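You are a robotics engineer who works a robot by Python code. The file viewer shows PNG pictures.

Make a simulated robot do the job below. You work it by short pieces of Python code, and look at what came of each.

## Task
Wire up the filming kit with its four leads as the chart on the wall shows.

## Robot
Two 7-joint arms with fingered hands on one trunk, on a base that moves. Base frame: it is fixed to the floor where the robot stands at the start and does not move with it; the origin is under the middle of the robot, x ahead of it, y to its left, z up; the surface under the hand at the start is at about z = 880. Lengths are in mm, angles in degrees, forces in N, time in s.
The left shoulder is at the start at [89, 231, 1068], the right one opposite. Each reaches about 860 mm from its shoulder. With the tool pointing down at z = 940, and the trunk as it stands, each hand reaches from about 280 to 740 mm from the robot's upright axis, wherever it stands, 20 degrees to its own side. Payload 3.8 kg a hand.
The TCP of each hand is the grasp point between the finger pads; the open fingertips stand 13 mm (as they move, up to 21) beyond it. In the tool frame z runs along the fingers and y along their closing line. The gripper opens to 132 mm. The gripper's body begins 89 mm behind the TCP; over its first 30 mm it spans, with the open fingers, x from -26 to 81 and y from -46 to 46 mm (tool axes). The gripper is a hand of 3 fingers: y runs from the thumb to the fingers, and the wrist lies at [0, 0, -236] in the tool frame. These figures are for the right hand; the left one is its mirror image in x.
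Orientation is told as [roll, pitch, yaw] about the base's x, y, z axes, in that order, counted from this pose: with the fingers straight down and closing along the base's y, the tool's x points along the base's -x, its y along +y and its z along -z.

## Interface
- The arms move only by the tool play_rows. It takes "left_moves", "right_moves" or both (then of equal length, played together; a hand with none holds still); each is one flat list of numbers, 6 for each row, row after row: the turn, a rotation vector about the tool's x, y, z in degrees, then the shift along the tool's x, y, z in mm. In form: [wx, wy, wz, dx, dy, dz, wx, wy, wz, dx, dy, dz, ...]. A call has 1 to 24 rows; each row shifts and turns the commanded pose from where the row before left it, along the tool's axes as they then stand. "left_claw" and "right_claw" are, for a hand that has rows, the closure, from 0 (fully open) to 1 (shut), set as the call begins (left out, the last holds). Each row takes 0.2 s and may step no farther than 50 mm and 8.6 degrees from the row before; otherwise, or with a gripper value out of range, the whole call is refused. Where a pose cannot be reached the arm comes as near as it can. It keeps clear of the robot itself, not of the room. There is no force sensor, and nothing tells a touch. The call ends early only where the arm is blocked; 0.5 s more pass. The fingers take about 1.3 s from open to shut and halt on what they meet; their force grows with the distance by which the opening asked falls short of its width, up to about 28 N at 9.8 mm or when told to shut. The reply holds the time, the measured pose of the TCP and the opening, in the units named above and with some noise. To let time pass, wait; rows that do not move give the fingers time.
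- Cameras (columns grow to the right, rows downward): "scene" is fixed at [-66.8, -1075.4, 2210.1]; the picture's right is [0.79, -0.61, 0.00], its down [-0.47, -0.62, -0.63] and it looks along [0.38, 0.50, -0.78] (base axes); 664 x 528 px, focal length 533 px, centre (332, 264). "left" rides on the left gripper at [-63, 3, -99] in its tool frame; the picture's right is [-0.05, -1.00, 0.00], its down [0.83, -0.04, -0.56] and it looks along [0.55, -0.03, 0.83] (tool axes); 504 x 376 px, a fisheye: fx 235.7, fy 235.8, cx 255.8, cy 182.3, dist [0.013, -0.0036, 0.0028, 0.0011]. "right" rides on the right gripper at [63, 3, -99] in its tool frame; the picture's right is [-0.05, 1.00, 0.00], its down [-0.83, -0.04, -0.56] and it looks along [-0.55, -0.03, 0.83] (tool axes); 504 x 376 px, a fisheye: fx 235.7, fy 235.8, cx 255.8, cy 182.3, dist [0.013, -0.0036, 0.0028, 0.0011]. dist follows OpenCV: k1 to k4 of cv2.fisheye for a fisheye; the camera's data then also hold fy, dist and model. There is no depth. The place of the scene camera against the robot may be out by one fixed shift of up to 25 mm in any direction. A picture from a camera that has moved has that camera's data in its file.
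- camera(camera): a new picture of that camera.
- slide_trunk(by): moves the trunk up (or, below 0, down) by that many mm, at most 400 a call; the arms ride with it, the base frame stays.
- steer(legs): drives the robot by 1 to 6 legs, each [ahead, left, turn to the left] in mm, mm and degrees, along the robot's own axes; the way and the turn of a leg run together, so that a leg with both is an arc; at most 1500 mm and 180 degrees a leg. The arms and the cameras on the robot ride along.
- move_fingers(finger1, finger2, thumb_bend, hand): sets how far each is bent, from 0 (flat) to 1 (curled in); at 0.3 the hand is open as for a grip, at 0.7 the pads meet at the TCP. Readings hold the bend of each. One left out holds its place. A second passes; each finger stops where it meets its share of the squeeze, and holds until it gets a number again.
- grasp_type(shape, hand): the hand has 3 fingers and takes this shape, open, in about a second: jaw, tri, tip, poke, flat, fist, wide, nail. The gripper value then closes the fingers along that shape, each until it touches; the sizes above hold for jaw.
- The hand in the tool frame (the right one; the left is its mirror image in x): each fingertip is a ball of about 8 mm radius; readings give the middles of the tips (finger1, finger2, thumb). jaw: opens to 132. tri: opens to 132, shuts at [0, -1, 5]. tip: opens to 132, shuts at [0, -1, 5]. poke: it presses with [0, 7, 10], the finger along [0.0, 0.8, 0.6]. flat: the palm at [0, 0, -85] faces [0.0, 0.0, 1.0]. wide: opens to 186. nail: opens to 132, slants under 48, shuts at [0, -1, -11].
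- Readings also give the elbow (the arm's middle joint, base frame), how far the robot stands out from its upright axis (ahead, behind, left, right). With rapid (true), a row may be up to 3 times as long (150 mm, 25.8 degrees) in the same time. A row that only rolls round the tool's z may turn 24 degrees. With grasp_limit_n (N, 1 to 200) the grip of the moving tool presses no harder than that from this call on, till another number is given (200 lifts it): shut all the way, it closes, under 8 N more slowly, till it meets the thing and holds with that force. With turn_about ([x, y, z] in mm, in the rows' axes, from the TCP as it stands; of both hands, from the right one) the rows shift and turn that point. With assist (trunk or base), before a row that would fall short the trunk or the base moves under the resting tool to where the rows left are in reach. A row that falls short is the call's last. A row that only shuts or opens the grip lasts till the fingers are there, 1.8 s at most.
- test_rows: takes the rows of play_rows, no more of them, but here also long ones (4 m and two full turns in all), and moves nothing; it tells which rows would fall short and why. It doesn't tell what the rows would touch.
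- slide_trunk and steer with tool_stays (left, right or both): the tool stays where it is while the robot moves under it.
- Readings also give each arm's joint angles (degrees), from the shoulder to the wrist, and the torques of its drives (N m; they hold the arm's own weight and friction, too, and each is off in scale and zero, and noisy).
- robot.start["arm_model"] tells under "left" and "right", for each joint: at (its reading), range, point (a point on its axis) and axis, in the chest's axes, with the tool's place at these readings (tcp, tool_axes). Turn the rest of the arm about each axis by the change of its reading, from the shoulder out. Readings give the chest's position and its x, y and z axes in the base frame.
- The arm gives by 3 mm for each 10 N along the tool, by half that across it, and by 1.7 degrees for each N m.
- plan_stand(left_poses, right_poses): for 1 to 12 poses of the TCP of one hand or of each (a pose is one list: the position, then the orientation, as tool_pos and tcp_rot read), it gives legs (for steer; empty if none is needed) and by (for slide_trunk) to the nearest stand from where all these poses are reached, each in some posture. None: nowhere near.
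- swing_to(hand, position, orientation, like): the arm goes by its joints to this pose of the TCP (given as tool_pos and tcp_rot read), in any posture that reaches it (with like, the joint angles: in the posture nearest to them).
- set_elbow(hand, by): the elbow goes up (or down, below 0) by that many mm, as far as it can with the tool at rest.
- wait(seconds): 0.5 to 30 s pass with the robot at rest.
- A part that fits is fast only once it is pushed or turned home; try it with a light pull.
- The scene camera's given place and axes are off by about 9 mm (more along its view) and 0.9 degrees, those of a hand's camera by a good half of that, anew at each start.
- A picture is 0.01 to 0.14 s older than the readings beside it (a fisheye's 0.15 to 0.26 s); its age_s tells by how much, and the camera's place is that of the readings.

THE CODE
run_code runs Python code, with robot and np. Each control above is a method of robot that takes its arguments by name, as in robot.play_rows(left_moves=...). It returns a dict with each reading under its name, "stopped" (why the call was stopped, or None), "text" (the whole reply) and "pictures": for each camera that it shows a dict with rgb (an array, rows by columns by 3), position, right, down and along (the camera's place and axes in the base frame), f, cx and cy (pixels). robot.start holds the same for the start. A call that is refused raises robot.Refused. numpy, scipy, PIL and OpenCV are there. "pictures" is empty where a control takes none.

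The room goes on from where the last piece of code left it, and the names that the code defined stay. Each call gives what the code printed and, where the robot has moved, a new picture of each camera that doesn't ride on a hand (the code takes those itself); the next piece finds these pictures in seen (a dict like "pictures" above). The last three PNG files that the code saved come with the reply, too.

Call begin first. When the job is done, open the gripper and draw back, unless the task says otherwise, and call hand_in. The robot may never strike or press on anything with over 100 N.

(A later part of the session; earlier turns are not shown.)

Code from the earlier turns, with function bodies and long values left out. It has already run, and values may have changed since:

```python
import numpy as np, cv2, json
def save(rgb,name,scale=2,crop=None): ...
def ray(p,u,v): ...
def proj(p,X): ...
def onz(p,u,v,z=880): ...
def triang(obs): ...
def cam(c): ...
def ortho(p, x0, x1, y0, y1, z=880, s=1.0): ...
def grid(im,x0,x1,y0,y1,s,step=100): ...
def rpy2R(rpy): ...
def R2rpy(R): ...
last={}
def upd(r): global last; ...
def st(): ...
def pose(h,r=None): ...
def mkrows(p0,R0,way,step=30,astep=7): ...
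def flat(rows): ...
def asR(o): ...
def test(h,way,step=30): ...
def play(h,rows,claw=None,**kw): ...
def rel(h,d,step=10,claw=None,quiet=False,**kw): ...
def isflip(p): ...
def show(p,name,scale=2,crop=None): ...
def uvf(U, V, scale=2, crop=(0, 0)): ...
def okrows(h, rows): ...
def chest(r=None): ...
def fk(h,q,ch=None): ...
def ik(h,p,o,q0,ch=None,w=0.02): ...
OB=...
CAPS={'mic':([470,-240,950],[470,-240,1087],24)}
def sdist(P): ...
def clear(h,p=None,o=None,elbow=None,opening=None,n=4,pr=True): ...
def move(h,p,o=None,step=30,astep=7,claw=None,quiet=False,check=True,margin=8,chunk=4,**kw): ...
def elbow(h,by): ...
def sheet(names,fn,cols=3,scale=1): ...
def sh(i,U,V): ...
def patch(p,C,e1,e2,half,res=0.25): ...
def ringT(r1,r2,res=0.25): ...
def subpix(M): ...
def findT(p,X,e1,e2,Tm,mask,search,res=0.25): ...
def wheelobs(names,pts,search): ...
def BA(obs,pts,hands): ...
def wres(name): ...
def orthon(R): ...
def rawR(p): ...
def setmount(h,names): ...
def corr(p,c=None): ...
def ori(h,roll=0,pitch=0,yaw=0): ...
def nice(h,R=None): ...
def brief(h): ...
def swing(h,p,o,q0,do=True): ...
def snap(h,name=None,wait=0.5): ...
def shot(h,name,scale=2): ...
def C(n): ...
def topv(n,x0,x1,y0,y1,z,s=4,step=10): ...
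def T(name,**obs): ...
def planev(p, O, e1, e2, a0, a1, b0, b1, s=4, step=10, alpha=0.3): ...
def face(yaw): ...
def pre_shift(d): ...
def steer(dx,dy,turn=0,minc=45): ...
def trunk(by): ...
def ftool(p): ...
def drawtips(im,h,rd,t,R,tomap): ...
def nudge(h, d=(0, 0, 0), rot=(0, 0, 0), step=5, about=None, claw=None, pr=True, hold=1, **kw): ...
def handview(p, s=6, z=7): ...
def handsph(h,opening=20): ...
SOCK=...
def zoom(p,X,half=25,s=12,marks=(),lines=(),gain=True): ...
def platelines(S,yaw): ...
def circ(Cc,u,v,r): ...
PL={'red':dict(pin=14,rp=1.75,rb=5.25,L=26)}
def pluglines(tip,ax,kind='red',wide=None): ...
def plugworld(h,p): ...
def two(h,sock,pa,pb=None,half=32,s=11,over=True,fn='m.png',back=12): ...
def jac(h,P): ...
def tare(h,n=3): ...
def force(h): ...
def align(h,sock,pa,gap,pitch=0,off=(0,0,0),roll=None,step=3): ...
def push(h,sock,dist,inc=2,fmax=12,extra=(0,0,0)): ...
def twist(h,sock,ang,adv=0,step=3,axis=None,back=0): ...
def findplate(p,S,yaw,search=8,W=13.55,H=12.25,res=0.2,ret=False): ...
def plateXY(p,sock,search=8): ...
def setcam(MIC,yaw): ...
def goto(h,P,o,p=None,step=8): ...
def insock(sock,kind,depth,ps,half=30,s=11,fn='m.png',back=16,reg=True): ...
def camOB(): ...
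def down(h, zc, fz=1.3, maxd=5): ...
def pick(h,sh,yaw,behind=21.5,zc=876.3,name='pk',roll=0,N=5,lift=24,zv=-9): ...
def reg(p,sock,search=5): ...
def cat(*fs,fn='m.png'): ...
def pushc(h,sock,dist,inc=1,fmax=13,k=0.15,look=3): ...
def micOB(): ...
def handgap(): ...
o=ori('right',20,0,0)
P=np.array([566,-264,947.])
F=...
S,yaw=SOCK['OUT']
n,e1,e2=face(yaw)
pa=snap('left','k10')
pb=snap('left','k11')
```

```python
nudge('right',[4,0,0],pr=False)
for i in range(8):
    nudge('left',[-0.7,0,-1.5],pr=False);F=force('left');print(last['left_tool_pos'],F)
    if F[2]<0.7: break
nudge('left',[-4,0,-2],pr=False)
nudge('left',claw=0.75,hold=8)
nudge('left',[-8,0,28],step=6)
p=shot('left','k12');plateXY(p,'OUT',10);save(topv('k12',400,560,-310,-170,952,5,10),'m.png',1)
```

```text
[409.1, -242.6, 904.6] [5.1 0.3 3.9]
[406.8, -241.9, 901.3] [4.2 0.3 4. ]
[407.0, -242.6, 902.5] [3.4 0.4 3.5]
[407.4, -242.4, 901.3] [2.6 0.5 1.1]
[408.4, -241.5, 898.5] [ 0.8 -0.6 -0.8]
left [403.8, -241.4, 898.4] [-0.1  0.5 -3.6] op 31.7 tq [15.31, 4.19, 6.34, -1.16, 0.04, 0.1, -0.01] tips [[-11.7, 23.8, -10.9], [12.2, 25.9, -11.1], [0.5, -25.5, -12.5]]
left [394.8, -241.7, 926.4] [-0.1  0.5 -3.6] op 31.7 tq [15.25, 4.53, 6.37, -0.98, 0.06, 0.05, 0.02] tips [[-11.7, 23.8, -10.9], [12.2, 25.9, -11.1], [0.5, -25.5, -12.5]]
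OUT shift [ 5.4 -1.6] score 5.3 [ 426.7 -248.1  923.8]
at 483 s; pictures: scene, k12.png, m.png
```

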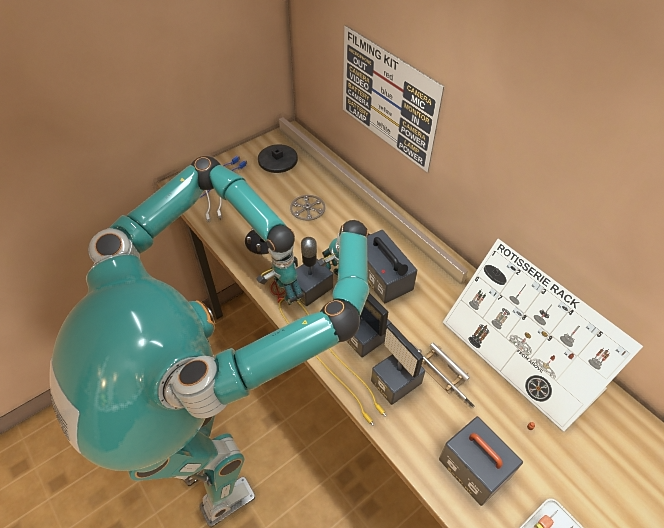

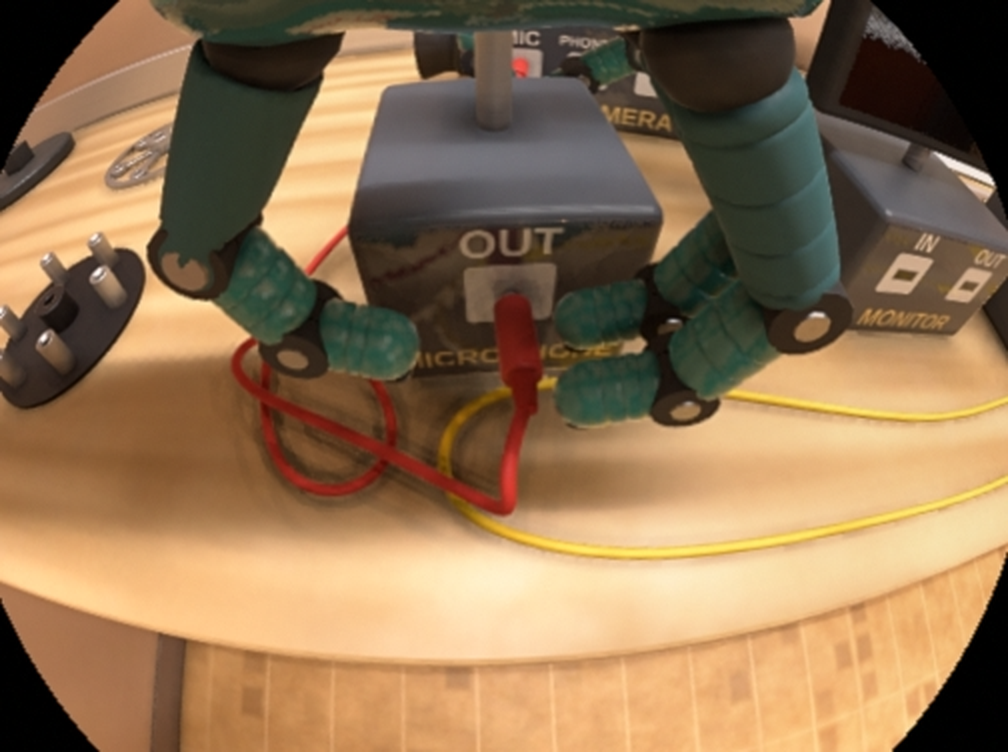

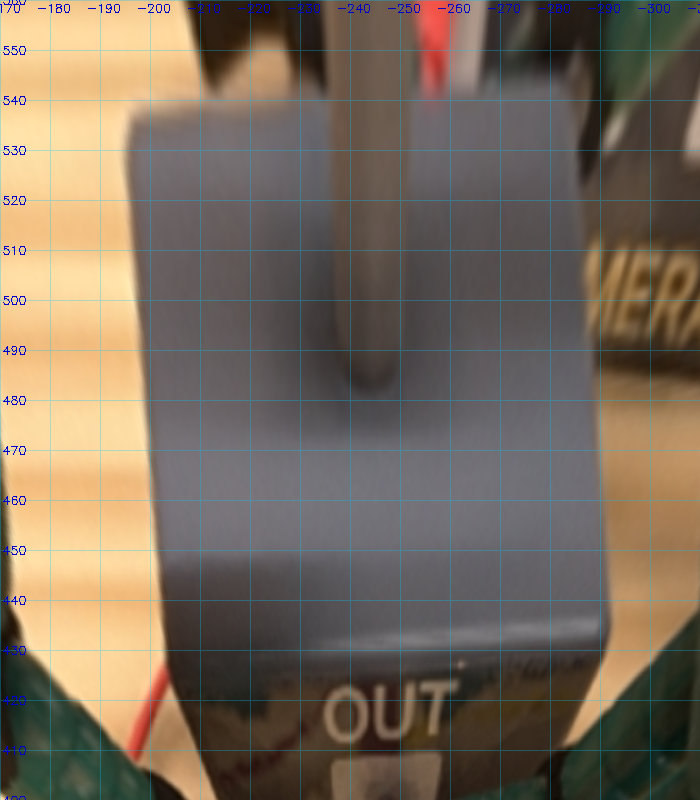

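```python
def pushc(h,sock,dist,inc=1,fmax=13,k=0.15,look=3,opmin=None):
    S,yaw=SOCK[sock];n,e1,e2=face(yaw);s=0;p0=pose(h)[0];F=force(h);i=0
    opmin=last[h+'_opening']-2 if opmin is None else opmin
    while s<dist-1e-6:
        lat=np.zeros(3)
        for e in(e1,e2):
            f=F@e
            if abs(f)>1.0: lat-=e*np.clip(k*f,-0.4,0.4)
        nudge(h,n*inc+lat,step=2,hold=1,pr=False);s+=inc;i+=1
        F=force(h);print('s %.1f moved %.1f'%(s,(pose(h)[0]-p0)@n),'F',F,'op',last[h+'_opening'])
        if last.get('stopped') or F@n>fmax: break
        if last[h+'_opening']<opmin or abs(F[2])>4: print('grip slips or side load');break
        if look and i%look==0:
            X=plateXY(snap(h),sock,6)
            if (X-S)@n>3: print('box slides');break
    return s
SOCK['OUT']=(np.array([426.7,-248.1,923.8]),4.3);micOB();S,yaw=SOCK['OUT'];n,e1,e2=face(yaw)
Gp=S-n*(4.5+22)+e1*1.5+[0,0,-11]
goto('left',Gp+[0,0,14],ori('left',0,0,yaw-3.5),p=p,step=4);nudge('left',claw=0.86,hold=3,pr=False)
p=snap('left');reg(p,'OUT');goto('left',Gp,ori('left',0,0,yaw-3.5),p=p,step=4)
tare('right',2)
for i in range(12):
    nudge('right',[-1.2,0,0],pr=False);F=force('right')
    if F[0]<-3.5: break
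print('backstop',last['right_tool_pos'],F)
pa=snap('left','k13');print(ftool(pa)[0],Gp);insock('OUT','red',9.5,[pa])
```

```text
OUT shift [-0.9 -0. ] score 4.0 [ 426.7 -247.2  923.8]
backstop [553.0, -260.1, 941.5] [-4.9 -0.9  0.6]
[ 400.7 -251.5  911.8] [ 400.4 -251.6  912.8]
OUT shift [0.8 0.7] score 5.1 [ 425.9 -248.1  923.8]
at 492 s; pictures: scene, m.png
```

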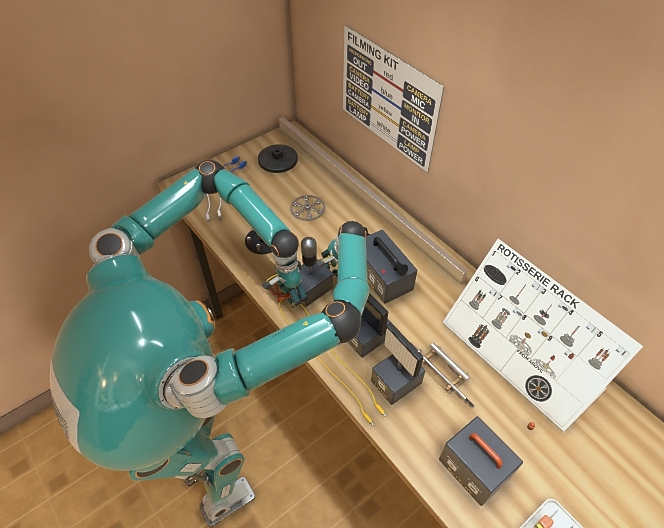

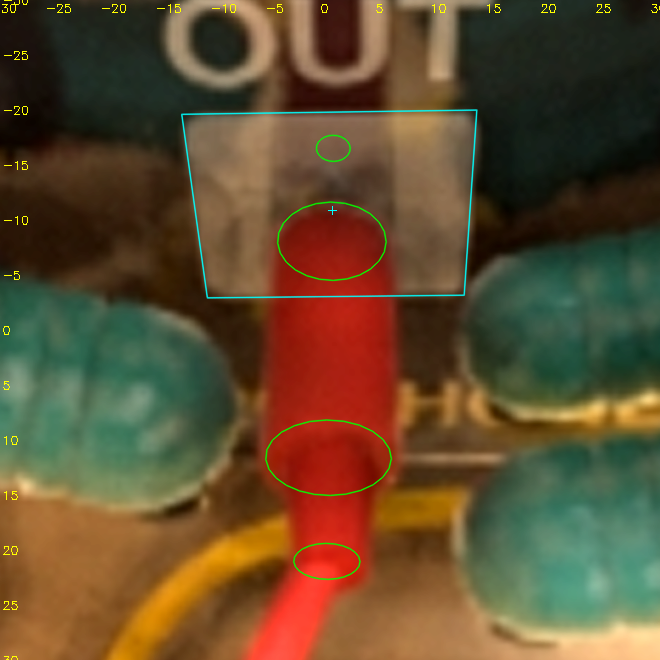

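```python
nudge('left',[0,0.3,0.7],pr=False);tare('left',2)
nudge('left',claw=1.0,grasp_limit_n=200,hold=3,pr=False)
pa=snap('left','k14');print(force('left'),last['left_opening'])
s=pushc('left','OUT',14,fmax=14,look=0);print('right',force('right'))
pb=snap('left','k15');print(ftool(pb)[0])
F=force('left');nudge('left',-n*max(0,F@n-2)/2.2,pr=False)
nudge('left',claw=0.86,hold=3,pr=False)
pc=snap('left','k16')
insock('OUT','red',14,[pa,pb,pc],s=8.5)
```

```text
[ 1.1 -1.2  2.1] 5.6
s 1.0 moved 0.1 F [ 3.  -1.6  0.6] op 5.1
s 2.0 moved 0.2 F [ 4.3 -0.8  1.8] op 5.1
s 3.0 moved 0.3 F [5.2 0.4 1.1] op 5.1
s 4.0 moved 0.4 F [ 7.  -0.2  0.3] op 5.1
s 5.0 moved 1.5 F [ 8.6 -0.2  0.9] op 5.1
s 6.0 moved 1.6 F [ 9.5 -0.7  0.6] op 5.1
s 7.0 moved 1.8 F [10.7  0.1  1.8] op 5.1
s 8.0 moved 1.6 F [12.3 -0.1  0.7] op 5.0
s 9.0 moved 5.1 F [9.5 0.2 0.8] op 5.0
s 10.0 moved 5.4 F [10.2  0.6  2.1] op 5.0
s 11.0 moved 6.3 F [ 9.8 -0.5  1. ] op 5.0
s 12.0 moved 6.5 F [10.5 -0.2  0.4] op 5.0
s 13.0 moved 6.6 F [13.1  0.   0.1] op 5.0
s 14.0 moved 7.1 F [12.8  0.8  2.3] op 5.0
right [-7.8 -1.1  0.8]
[ 408.  -249.9  910.6]
OUT shift [0.4 0.6] score 3.9 [ 426.  -247.7  923.8]
OUT shift [0.4 0.3] score 3.3 [ 426.4 -247.7  923.8]
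OUT shift [0.6 0.5] score 4.1 [ 426.2 -247.9  923.8]
at 507 s; pictures: scene, m.png
```

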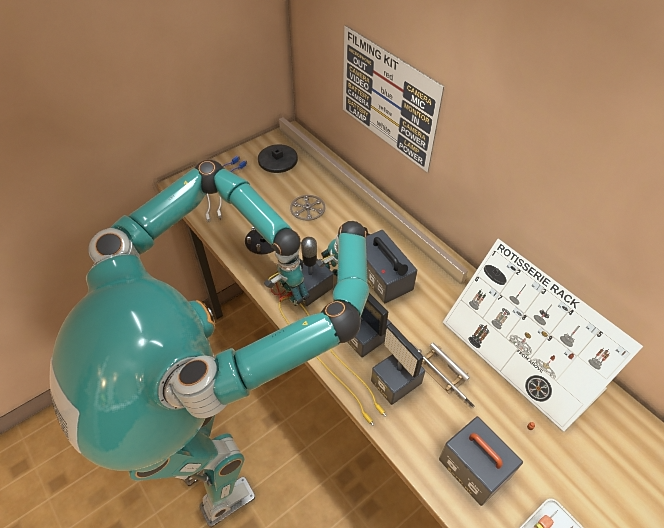

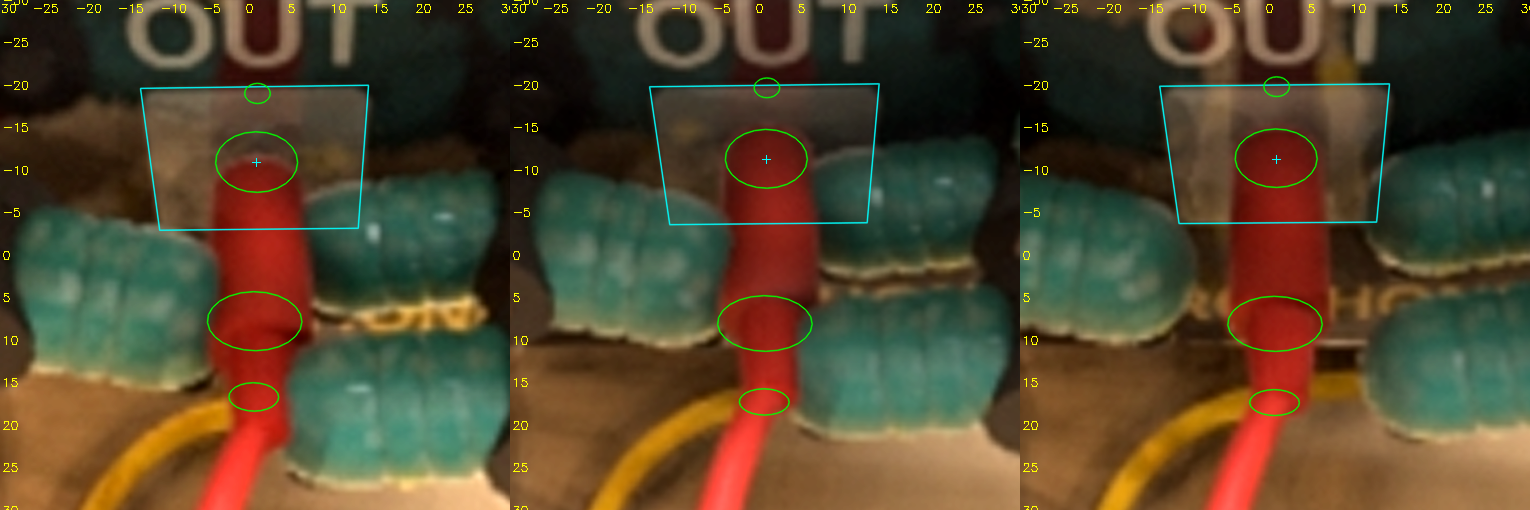

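```python
nudge('left',-8*n,step=4,pr=False);nudge('left',[0,0,40],step=8,pr=False)
nudge('right',[12,0,0],step=4,pr=False)
move('right',[570,-285,1050],ori('right',20,0,0),step=15)
move('right',[560,-380,1200],ori('right',5,-15,10),claw=0.3)
move('left',[370,-170,1000],ori('left',0,0,-30),claw=0.5)
move('left',[405,-175,985],ori('left',0,-10,-80),margin=5)
p=shot('left','k17');insock('OUT','red',14,[p],reg=False,s=9)
```

```text
Traceback (most recent call last):
  File "code76", line 4, in <module>
    move('right',[570,-285,1050],ori('right',20,0,0),step=15)
    ~~~~^^^^^^^^^^^^^^^^^^^^^^^^^^^^^^^^^^^^^^^^^^^^^^^^^^^^^
  File "code15", line 13, in move
    if b[0][0]<margin: raise RuntimeError('hand too near at t=%.1f %s'%(t,b))
                       ^^^^^^^^^^^^^^^^^^^^^^^^^^^^^^^^^^^^^^^^^^^^^^^^^^^^^^
RuntimeError: hand too near at t=0.1 [(7, ('tip', 'micbase')), (16, ('fing', 'micbase')), (19, ('hcam', 'mic')), (37, ('fing', 'mic'))]
at 511 s; pictures: scene
```

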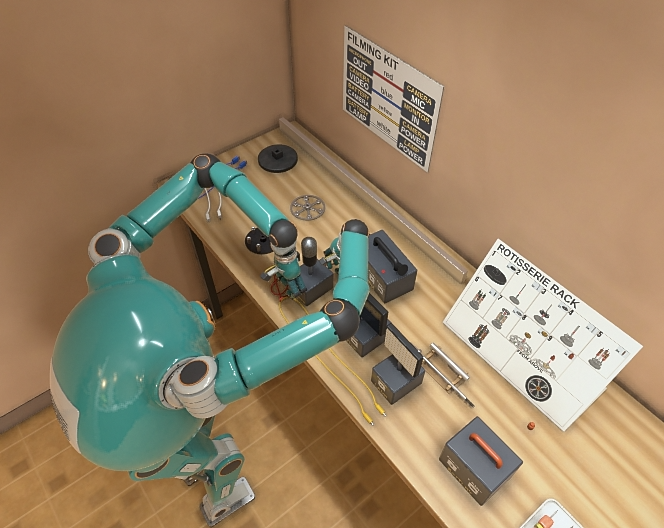

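```python
nudge('right',[6,0,8],step=4,pr=False)
move('right',[574,-285,1050],ori('right',20,0,0),step=15)
move('right',[560,-380,1200],ori('right',5,-15,10),claw=0.3)
move('left',[360,-170,1000],ori('left',0,0,-20),claw=0.5)
move('left',[385,-150,985],ori('left',0,-10,-70),margin=5)
p=shot('left','k17');insock('OUT','red',14,[p],reg=False,s=9)
```

```text
right pos [574.2, -286.1, 1050.9] ori [20.3 -0.1 -0.3] open 6.8 q [121.1, 44.0, -85.7, 61.1, 122.6, -79.7, -47.9] elb [336.9, -549.1, 1244.0] t 514.8
 clear [(51, ('fing', 'mic')), (53, ('tip', 'mic')), (59, ('fing', 'screen'))]
right pos [561.5, -379.0, 1202.1] ori [  5.2 -15.2  10.3] open 88.4 q [138.8, 55.6, -87.7, 67.6, 114.2, -91.6, -57.4] elb [283.2, -589.1, 1327.3] t 517.1
 clear [(121, ('tip', 'mic')), (124, ('tip', 'screen')), (125, ('fing', 'mic'))]
left pos [361.4, -169.4, 999.8] ori [ -0.3  -0.1 -20. ] open 66.5 q [119.2, 57.6, -78.5, 117.7, 107.7, -85.8, -24.6] elb [312.2, 128.1, 1248.8] t 519.5
 clear [(70, ('tip', 'micbase')), (72, ('hbox', 'mic')), (83, ('fing', 'micbase'))]
left pos [385.5, -150.5, 985.5] ori [ -0.2  -9.8 -70. ] open 66.5 q [109.3, 65.8, -72.3, 120.9, 101.9, -79.7, -80.2] elb [288.8, 175.9, 1213.0] t 522.2
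 clear [(64, ('tip', 'micbase')), (76, ('fing', 'micbase')), (83, ('hbox', 'mic'))]
at 523 s; pictures: scene, k17.png, m.png
```

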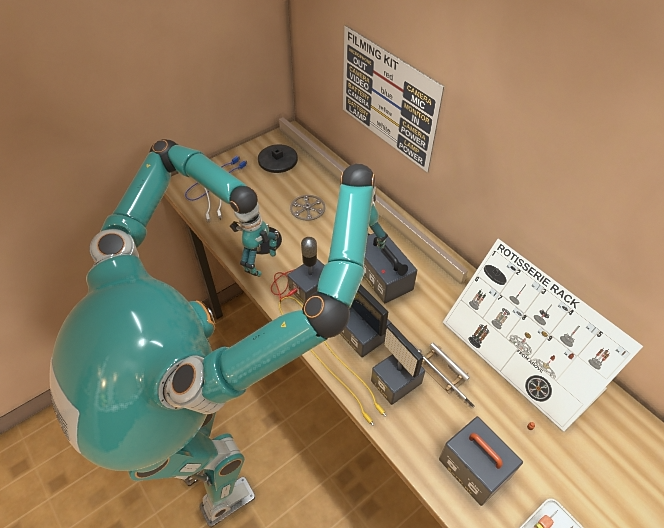

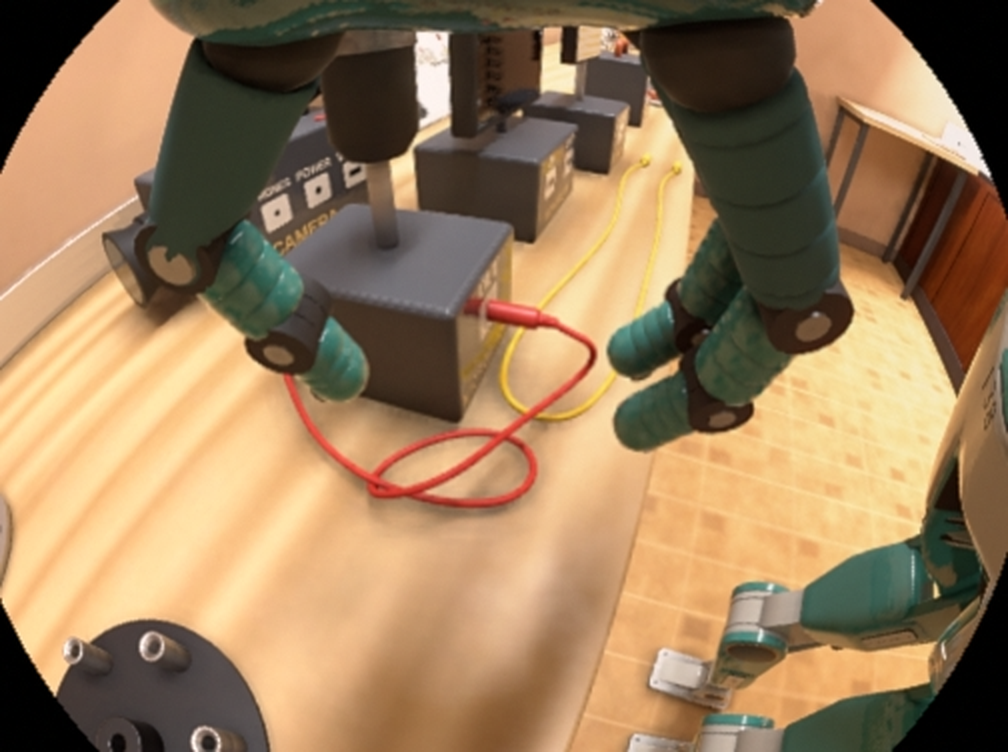

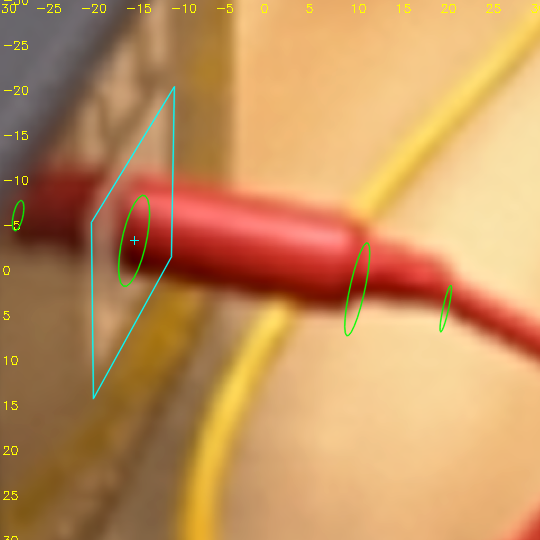

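```python
move('left',[400,-60,1120],ori('left',0,-10,-20))
move('right',[420,-640,1200],ori('right',0,-10,0))
steer(0,-200)
move('right',[400,-880,1080],ori('right',0,-10,0));shot('right','m0')
move('right',[355,-930,985],ori('right',0,-20,0));shot('right','m1')
```

```text
left pos [399.1, -60.9, 1119.6] ori [ -0.1 -10.  -20.3] open 66.5 q [123.1, 78.3, -69.7, 114.8, 112.1, -94.6, -43.1] elb [229.0, 214.1, 1280.3] t 525.3
 clear [(131, ('fing', 'mic')), (133, ('tip', 'mic')), (182, ('tip', 'disc'))]
right pos [418.7, -640.3, 1201.2] ori [ -0.1 -10.3  -0.2] open 88.4 q [139.7, 95.5, -86.5, 93.0, 110.3, -107.5, -60.1] elb [139.3, -753.4, 1288.8] t 527.7
 clear [(99, ('tip', 'lamppanel')), (115, ('fing', 'lamppanel')), (142, ('tip', 'screen'))]
shift clearance [(44, ('tip', 'mic')), (99, ('tip', 'lamppanel'))]
Traceback (most recent call last):
  File "code78", line 4, in <module>
    steer(0,-200)
    ~~~~~^^^^^^^^
  File "code38", line 9, in steer
    if pre_shift([dx,dy,0])<minc: raise RuntimeError('steer unsafe')
                                  ^^^^^^^^^^^^^^^^^^^^^^^^^^^^^^^^^^
RuntimeError: steer unsafe
at 528 s; pictures: scene
```

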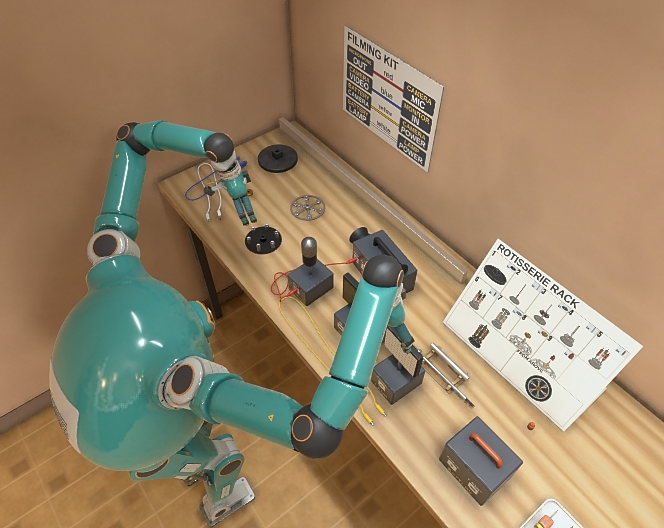

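```python
move('left',[430,-20,1230],ori('left',0,-25,-10))
steer(0,-200)
move('right',[400,-860,1080],ori('right',0,-10,0));shot('right','m0')
move('right',[360,-930,1000],ori('right',0,-15,0));shot('right','m1')
```

```text
left pos [429.8, -18.8, 1230.6] ori [  0.3 -24.7 -10.2] open 66.5 q [133.5, 83.1, -66.0, 106.6, 107.6, -100.0, -42.1] elb [197.2, 224.2, 1301.5] t 529.2
 clear [(205, ('tip', 'mic')), (206, ('fing', 'mic')), (214, ('upper', 'wallL'))]
shift clearance [(118, ('tip', 'mic')), (99, ('tip', 'lamppanel'))]
base [-28.4, -446.0, 0.1]
left pos [430.9, -221.1, 1229.7] ori [  0.5 -24.8 -10.1] open 66.5 q [133.5, 83.0, -66.0, 106.6, 107.5, -100.0, -42.1] elb [203.1, 20.0, 1300.5] t 531.4
right pos [419.8, -841.2, 1199.4] ori [  0.  -10.1  -0.3] open 88.4 q [144.5, 95.4, -91.3, 92.8, 111.0, -107.1, -60.4] elb [140.9, -953.9, 1292.0] t 531.4
right pos [398.4, -858.9, 1082.2] ori [ -0.3 -10.2   0.3] open 88.4 q [132.3, 107.4, -94.1, 110.5, 106.3, -91.8, -60.0] elb [92.4, -982.3, 1251.5] t 533.3
 clear [(79, ('tip', 'bathandle')), (82, ('tip', 'battery')), (91, ('fing', 'bathandle'))]
right pos [360.8, -930.4, 999.3] ori [  0.4 -14.9  -0.4] open 88.4 q [125.9, 124.0, -101.6, 117.7, 98.9, -77.3, -71.1] elb [8.4, -998.6, 1215.1] t 535.1
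 clear [(37, ('tip', 'battery')), (45, ('fing', 'battery')), (86, ('tip', 'bathandle'))]
at 536 s; pictures: scene, m0.png, m1.png
```

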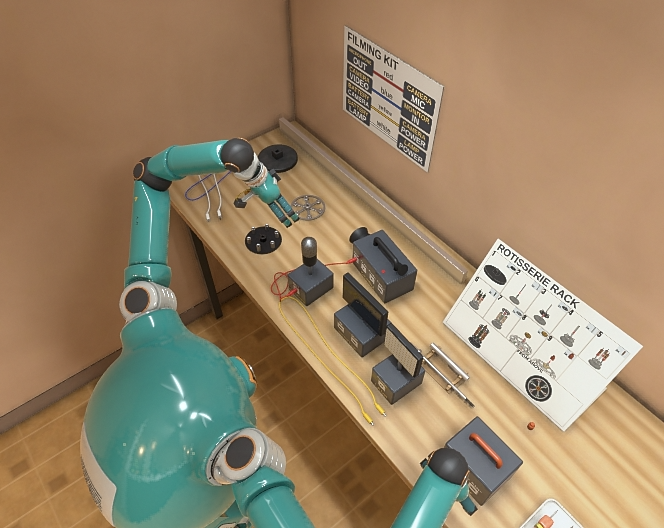

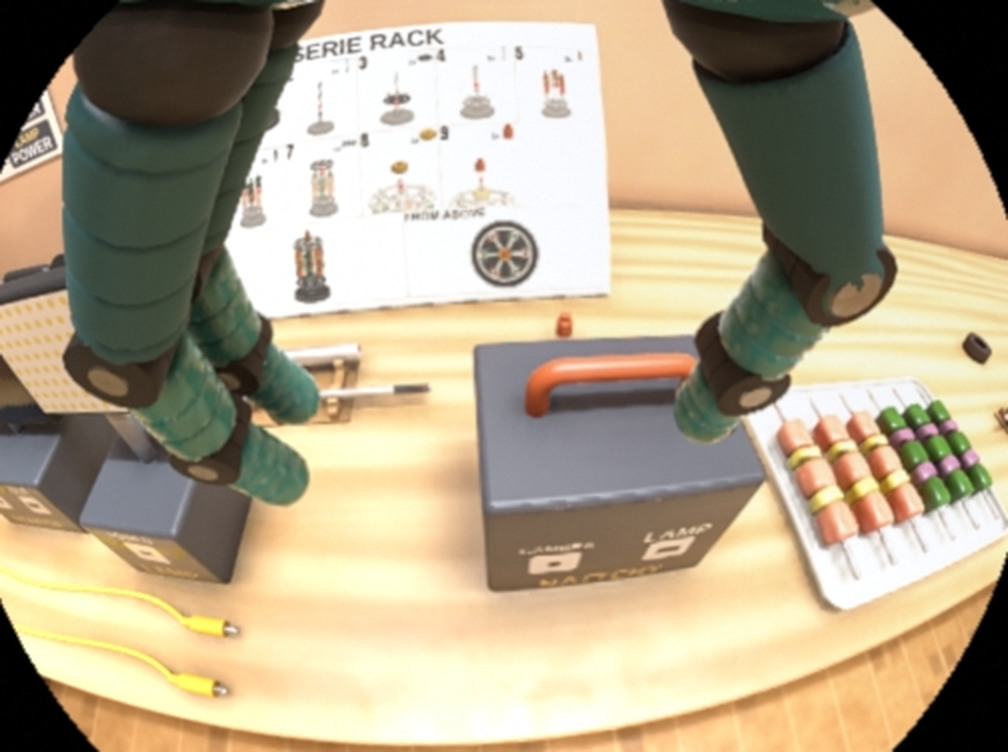

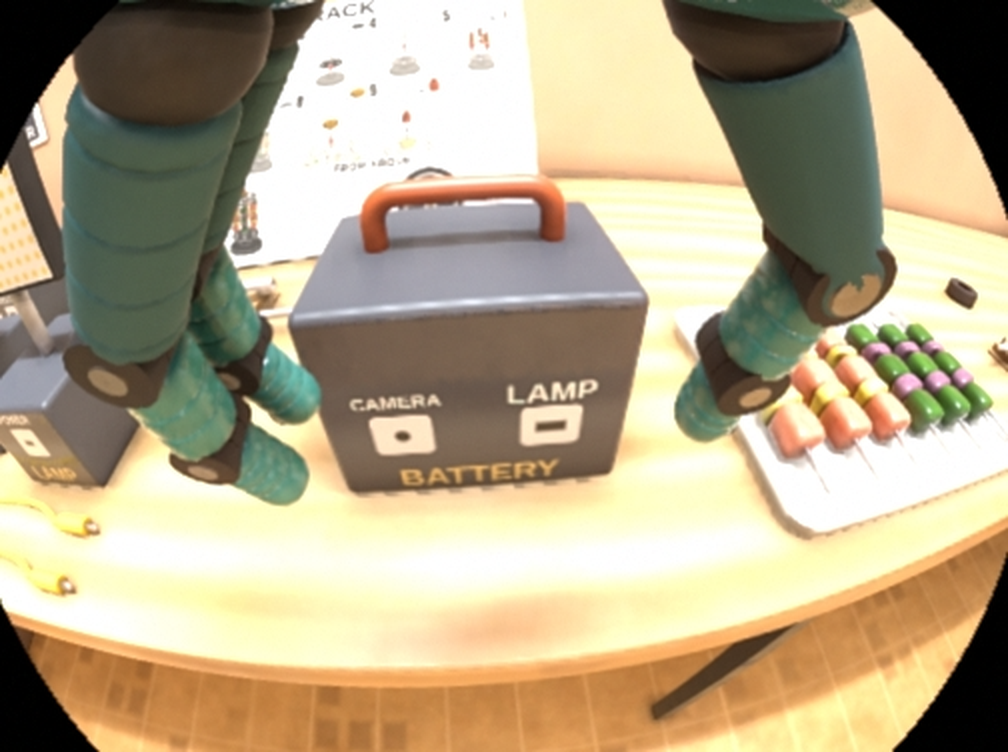

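```python
a=T('BCAM',m0=(555,564),m1=(403,436));b=T('BLAMP',m0=(669,549),m1=(552,425))
T('bat top left',m0=(486,503),m1=(294,320));T('bat top right',m0=(763,478),m1=(645,297));T('bat back left',m0=(476,346),m1=(343,218))
T('handle post',m0=(537,412),m1=(375,246))
yb=np.degrees(np.arctan2(b[0]-a[0],-(b[1]-a[1])));print(yb)
SOCK['BCAM']=(a,yb);SOCK['BLAMP']=(b,yb)
for k in['m0','m1']:
    for s_ in['BCAM','BLAMP']: plateXY(C(k),s_)
move('right',[365,-760,1010],ori('right',0,-5,0))
move('right',[365,-650,975],ori('right',0,-10,0),claw=0.15);p=shot('right','m2');plateXY(p,'LAMP')
ims=[]
for k,s_ in[('m1','BCAM'),('m1','BLAMP'),('m2','LAMP')]:
    S,yaw=SOCK[s_];X=plateXY(C(k),s_);n,e1,e2=face(yaw);ims.append(planev(C(k),X,e1,e2,-18,18,-18,18,12,5))
save(np.hstack(ims),'m.png',1)
save(np.hstack([topv('m2',330,420,-730,-640,886,7,5),topv('m0',330,420,-730,-640,886,7,5)]),'m2b.png',1)
```

```text
BCAM [ 424.1 -891.   925.9] [0.2 0.2]
BLAMP [ 425.3 -956.8  926.1] [0.2 0.2]
bat top left [ 431.3 -855.9  985.1] [0.4 0.4]
bat top right [ 428.6 -989.5  988.3] [0.2 0.2]
bat back left [ 531.8 -854.5  987.4] [0.6 0.6]
handle post [ 475.8 -882.7  992.6] [0.5 0.5]
1.1060441219796815
BCAM shift [-0.8 -0.8] score 2.5 [ 424.4 -890.3  925.9]
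BLAMP shift [-1.1 -0.7] score 2.2 [ 425.6 -956.   926.1]
BCAM shift [ 0.  -0.5] score 4.4 [ 424.5 -890.9  925.9]
BLAMP shift [-0.4 -0.1] score 4.6 [ 425.5 -956.4  926.1]
right pos [363.0, -759.7, 1009.7] ori [-0.4 -5.2  0. ] open 88.4 q [129.8, 100.1, -98.7, 127.1, 105.6, -82.7, -38.9] elb [131.4, -971.2, 1256.7] t 537.2
 clear [(68, ('fing', 'battery')), (69, ('tip', 'battery')), (74, ('tip', 'lampbase'))]
right pos [365.9, -650.3, 975.7] ori [  0.1 -10.1  -0.2] open 110.7 q [129.8, 82.4, -100.5, 134.1, 97.3, -72.0, -14.0] elb [210.3, -917.5, 1279.4] t 538.4
 clear [(49, ('tip', 'lampbase')), (61, ('fing', 'lampbase')), (64, ('hbox', 'lamppanel'))]
LAMP shift [-3.3  2. ] score 4.3 [ 427.9 -636.3  922. ]
BCAM shift [ 0.  -0.5] score 4.4 [ 424.5 -890.9  925.9]
BLAMP shift [-0.4 -0.1] score 4.6 [ 425.5 -956.4  926.1]
LAMP shift [-3.3  2. ] score 4.3 [ 427.9 -636.3  922. ]
at 539 s; pictures: scene, m2.png, m.png, m2b.png
```

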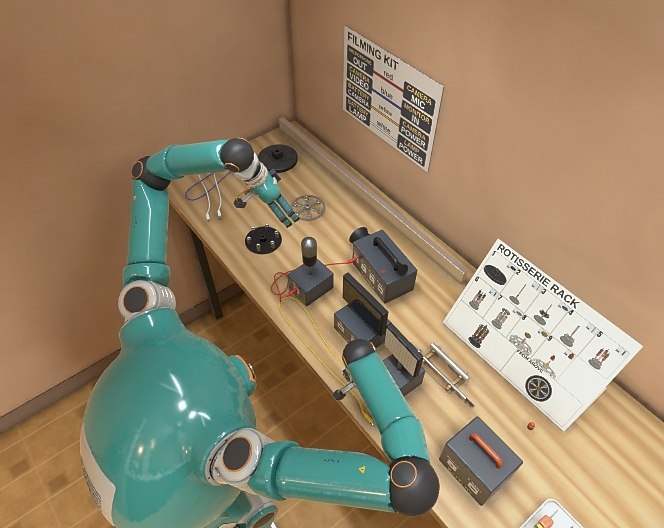

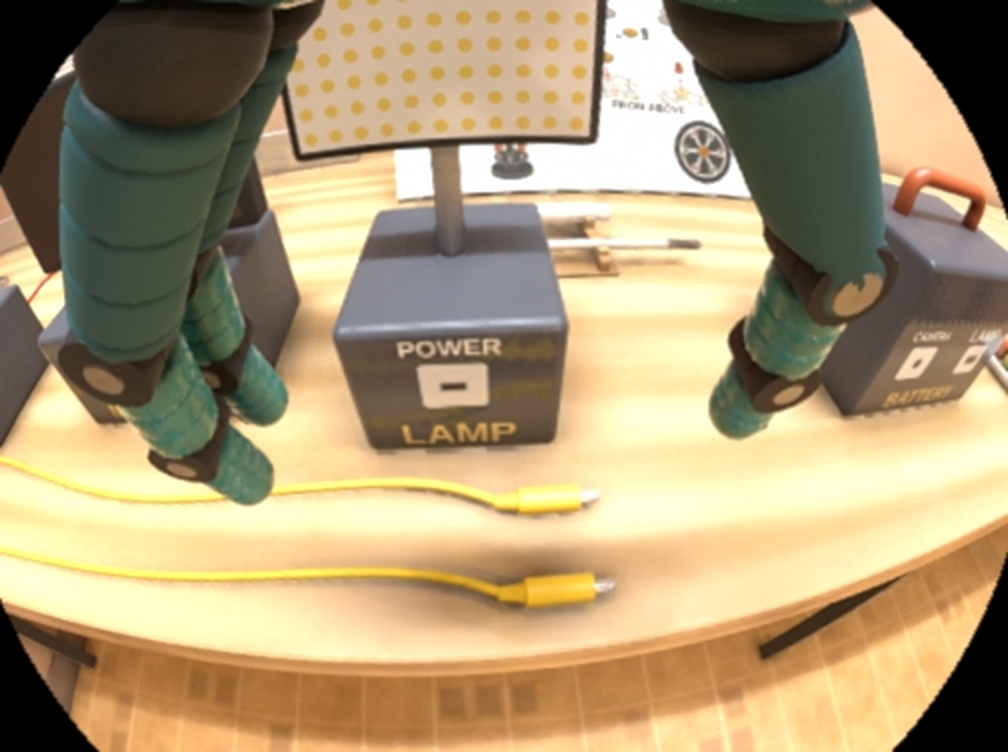

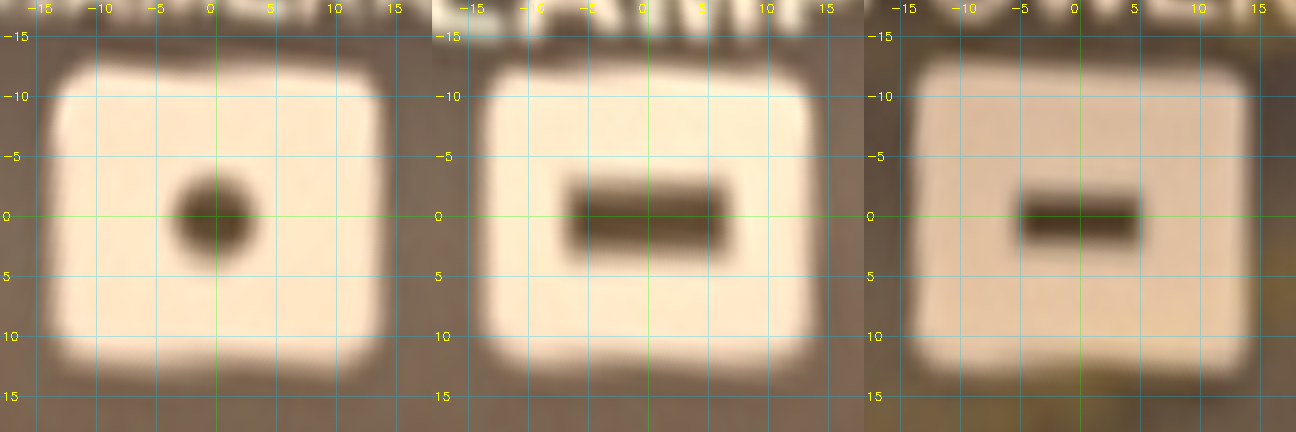

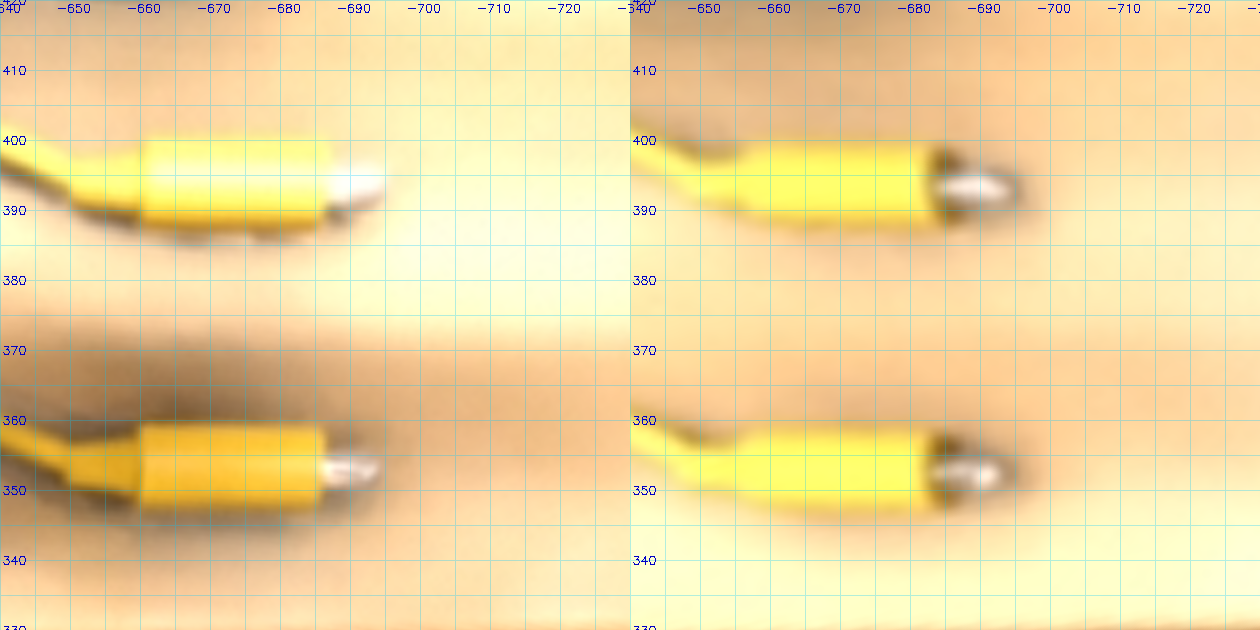

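```python
SOCK['LAMP']=(np.array([428.3,-636.5,922.5]),-1.0);SOCK['BCAM']=(np.array([424.5,-890.8,925.9]),0.5);SOCK['BLAMP']=(np.array([425.3,-956.4,925.9]),0.5)
OB['battery']=([479,-923,934],[55,68,54],0.5);OB['bathandle']=([478,-923,1005],[9,48,22],0.5);OB['lampbase']=([482,-637,916],[54,44,36],-1);OB['tray']=([470,-1200,890],[110,120,22],0)
OB['shaft']=([595,-690,892],[45,130,14],0)
PL['yellow']=dict(pin=9.5,rp=2.75,rb=5.75,L=26)
move('right',[353.5,-682,930],ori('right',0,0,0),claw=0.665,step=15)
p=snap('right','n0');t,R=ftool(p);print(t,last['right_fingertips'])
save(topv('n0',320,420,-730,-630,885.75,7,5),'m.png',1)
```

```text
right pos [353.8, -682.1, 930.9] ori [-0.2  0.   0.2] open 56.4 q [122.7, 83.9, -103.2, 129.5, 100.8, -71.6, -23.8] elb [215.0, -927.9, 1254.6] t 540.1
 clear [(53, ('fing', 'lampbase')), (54, ('hbox', 'lamppanel')), (54, ('tip', 'lampbase'))]
[ 353.6 -682.   930.6] [[12.2, 25.8, 4.9], [-12.2, 25.9, 3.4], [-0.5, -29.7, 3.5]]
at 541 s; pictures: scene, m.png
```

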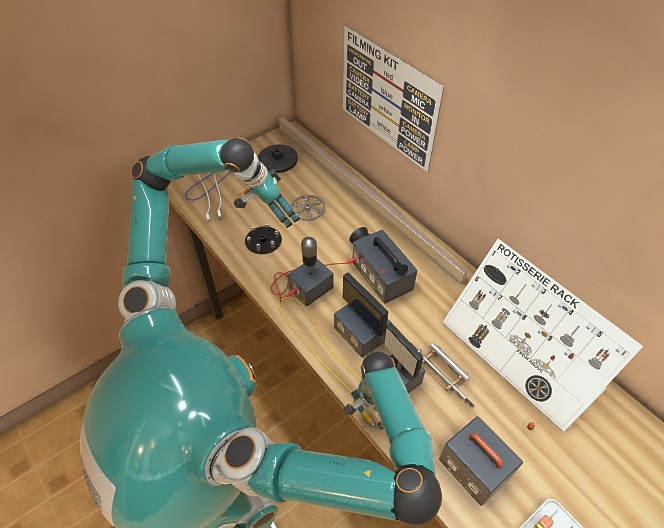

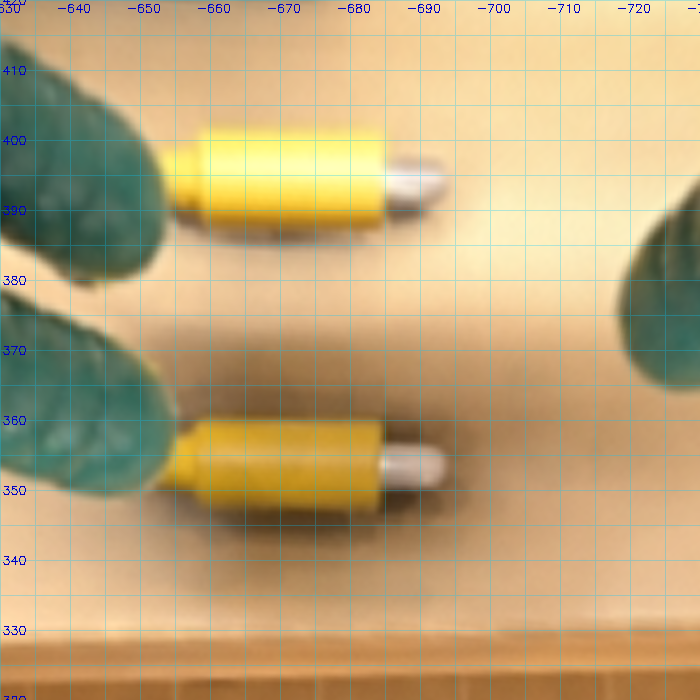

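```python
nudge('right',claw=0.64,hold=5);f=np.mean([x[1] for x in last['right_fingertips'][:2]]);print(f)
goto('right',[354,-650-f,905],ori('right',0,0,0),step=6);tare('right',1)
goto('right',[354,-650-f,896.6],ori('right',0,0,0),step=3);print(last['right_tool_pos'],force('right'))
nudge('right',[0,-50,0],step=5,pr=False);print(force('right'))
p=snap('right','n1');a=topv('n1',320,420,-790,-670,885.75,5,10)
nudge('right',[18,-70,0],rot=[0,0,12],step=5,pr=False);print(force('right'))
nudge('right',[0,4,0],pr=False);nudge('right',[0,0,35],step=8,pr=False)
p=snap('right','n2');b=topv('n2',320,420,-850,-730,885.75,5,10);save(np.hstack([a,b]),'m.png',1)
```

```text
right [353.9, -681.9, 931.1] [-0.2  0.   0.2] op 47.1 tq [10.22, 1.32, 5.36, -0.16, 0.0, -0.02, 0.06] tips [[12.2, 30.8, 4.6], [-12.0, 32.1, 5.7], [-0.1, -33.9, 4.7]]
31.450000000000003
[354.4, -682.2, 895.6] [ 0.5  0.2 -1.6]
[ 0.6  0.1 -3.9]
[ 0.3 -0.4 -0.8]
at 555 s; pictures: scene, m.png
```

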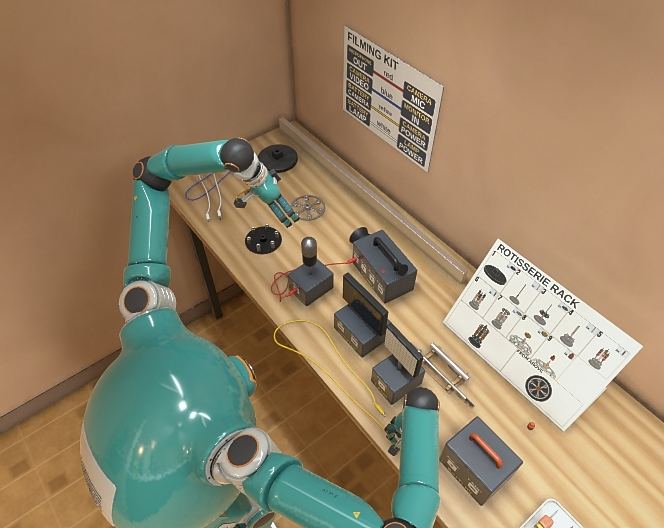

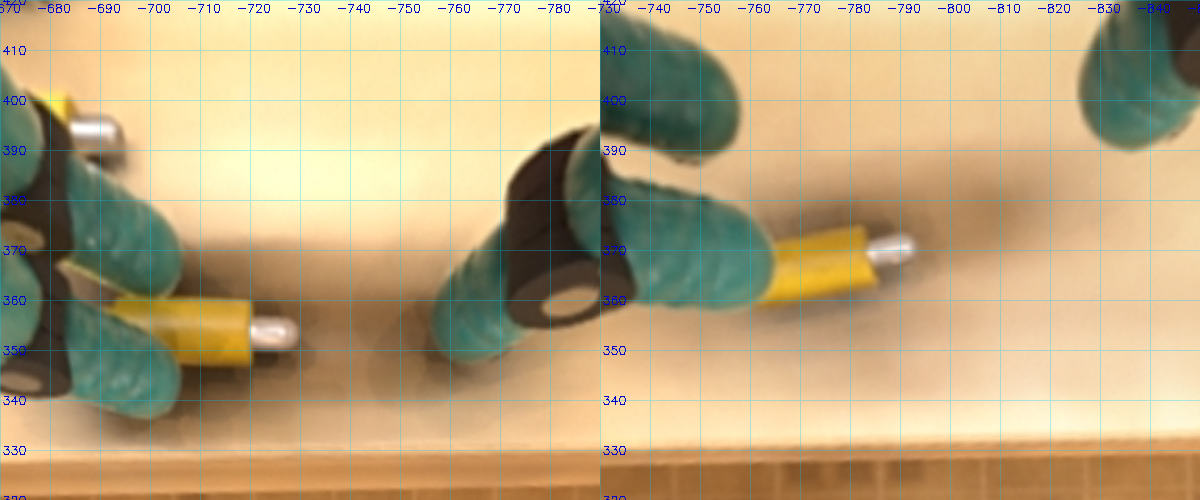

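```python
def hover(h,sh,yaw,name,z=925,zp=885.5,behind=21.5,claw=0.83,half=45):
    n,e1,e2=face(yaw);G=np.array([sh[0],sh[1],z])-behind*n
    move(h,G,ori(h,0,0,yaw),step=20)
    if last[h+'_shape']!='nail': upd(robot.grasp_type(shape='nail',hand=h))
    nudge(h,claw=claw,grasp_limit_n=200,hold=7,pr=False)
    p=snap(h,name);c=np.round((np.array(sh)-10*n[:2])/5)*5;print(ftool(p)[0],last[h+'_opening'])
    save(topv(name,c[0]-half,c[0]+half,c[1]-half,c[1]+half,zp,8,5),'m.png',1)
move('right',[368,-790,960],ori('right',0,0,-30))
hover('right',[368.7,-783.8],-78,'n3',zp=885.75)
```

```text
right pos [368.0, -789.5, 960.0] ori [ -0.    0.3 -29.9] open 46.6 q [125.1, 99.6, -104.4, 121.7, 104.8, -79.2, -16.4] elb [137.7, -973.0, 1245.9] t 557.6
 clear [(61, ('fing', 'lamppanel')), (73, ('fing', 'battery')), (73, ('fing', 'lampbase'))]
right pos [364.9, -762.3, 926.6] ori [  0.2  -0.2 -78.1] open 46.6 q [125.1, 95.4, -109.3, 125.5, 100.7, -72.6, 38.6] elb [160.4, -962.5, 1248.8] t 559.9
 clear [(53, ('fing', 'lampbase')), (53, ('fing', 'lamppanel')), (59, ('tip', 'lampbase'))]
[ 365.1 -761.9  926.8] 22.1
at 565 s; pictures: scene, m.png
```

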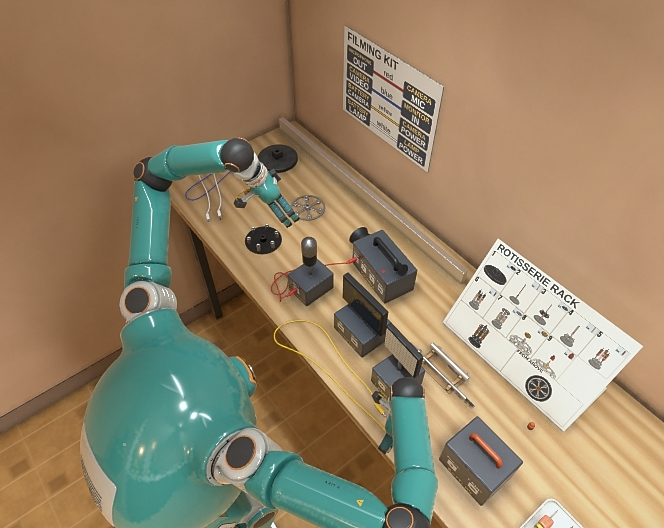

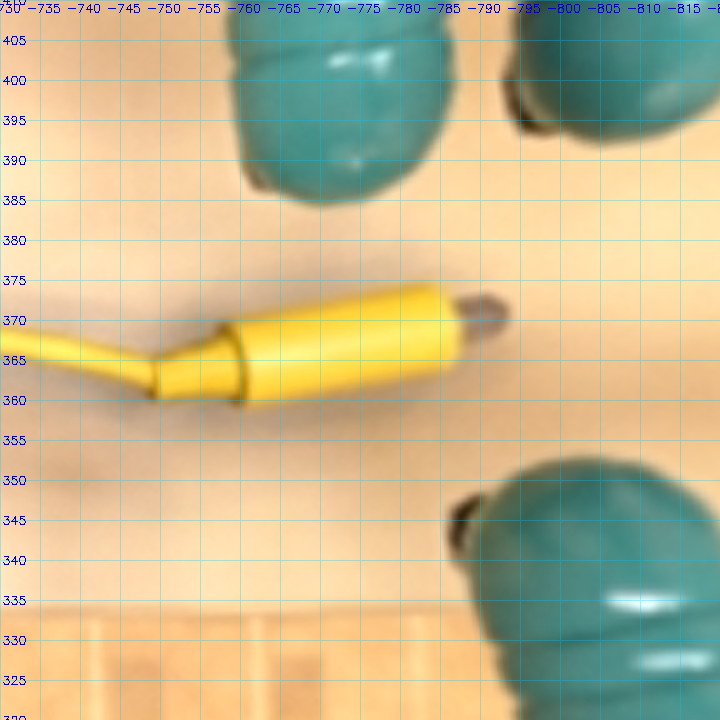

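```python
pick('right',[369,-784.3],-79.5)
```

```text
clear [(52, ('fing', 'lampbase')), (62, ('hbox', 'battery'))]
touch [365.5, -763.1, 876.7] [-0.1  0.2 -2. ]
6.5 [[11.2, 9.3, -11.3], [-11.6, 9.9, -11.2], [0.4, -13.1, -12.3]]
5.8 [[11.2, 9.3, -11.3], [-11.6, 9.9, -11.2], [0.4, -13.1, -12.3]]
at 576 s; pictures: scene, m.png
```

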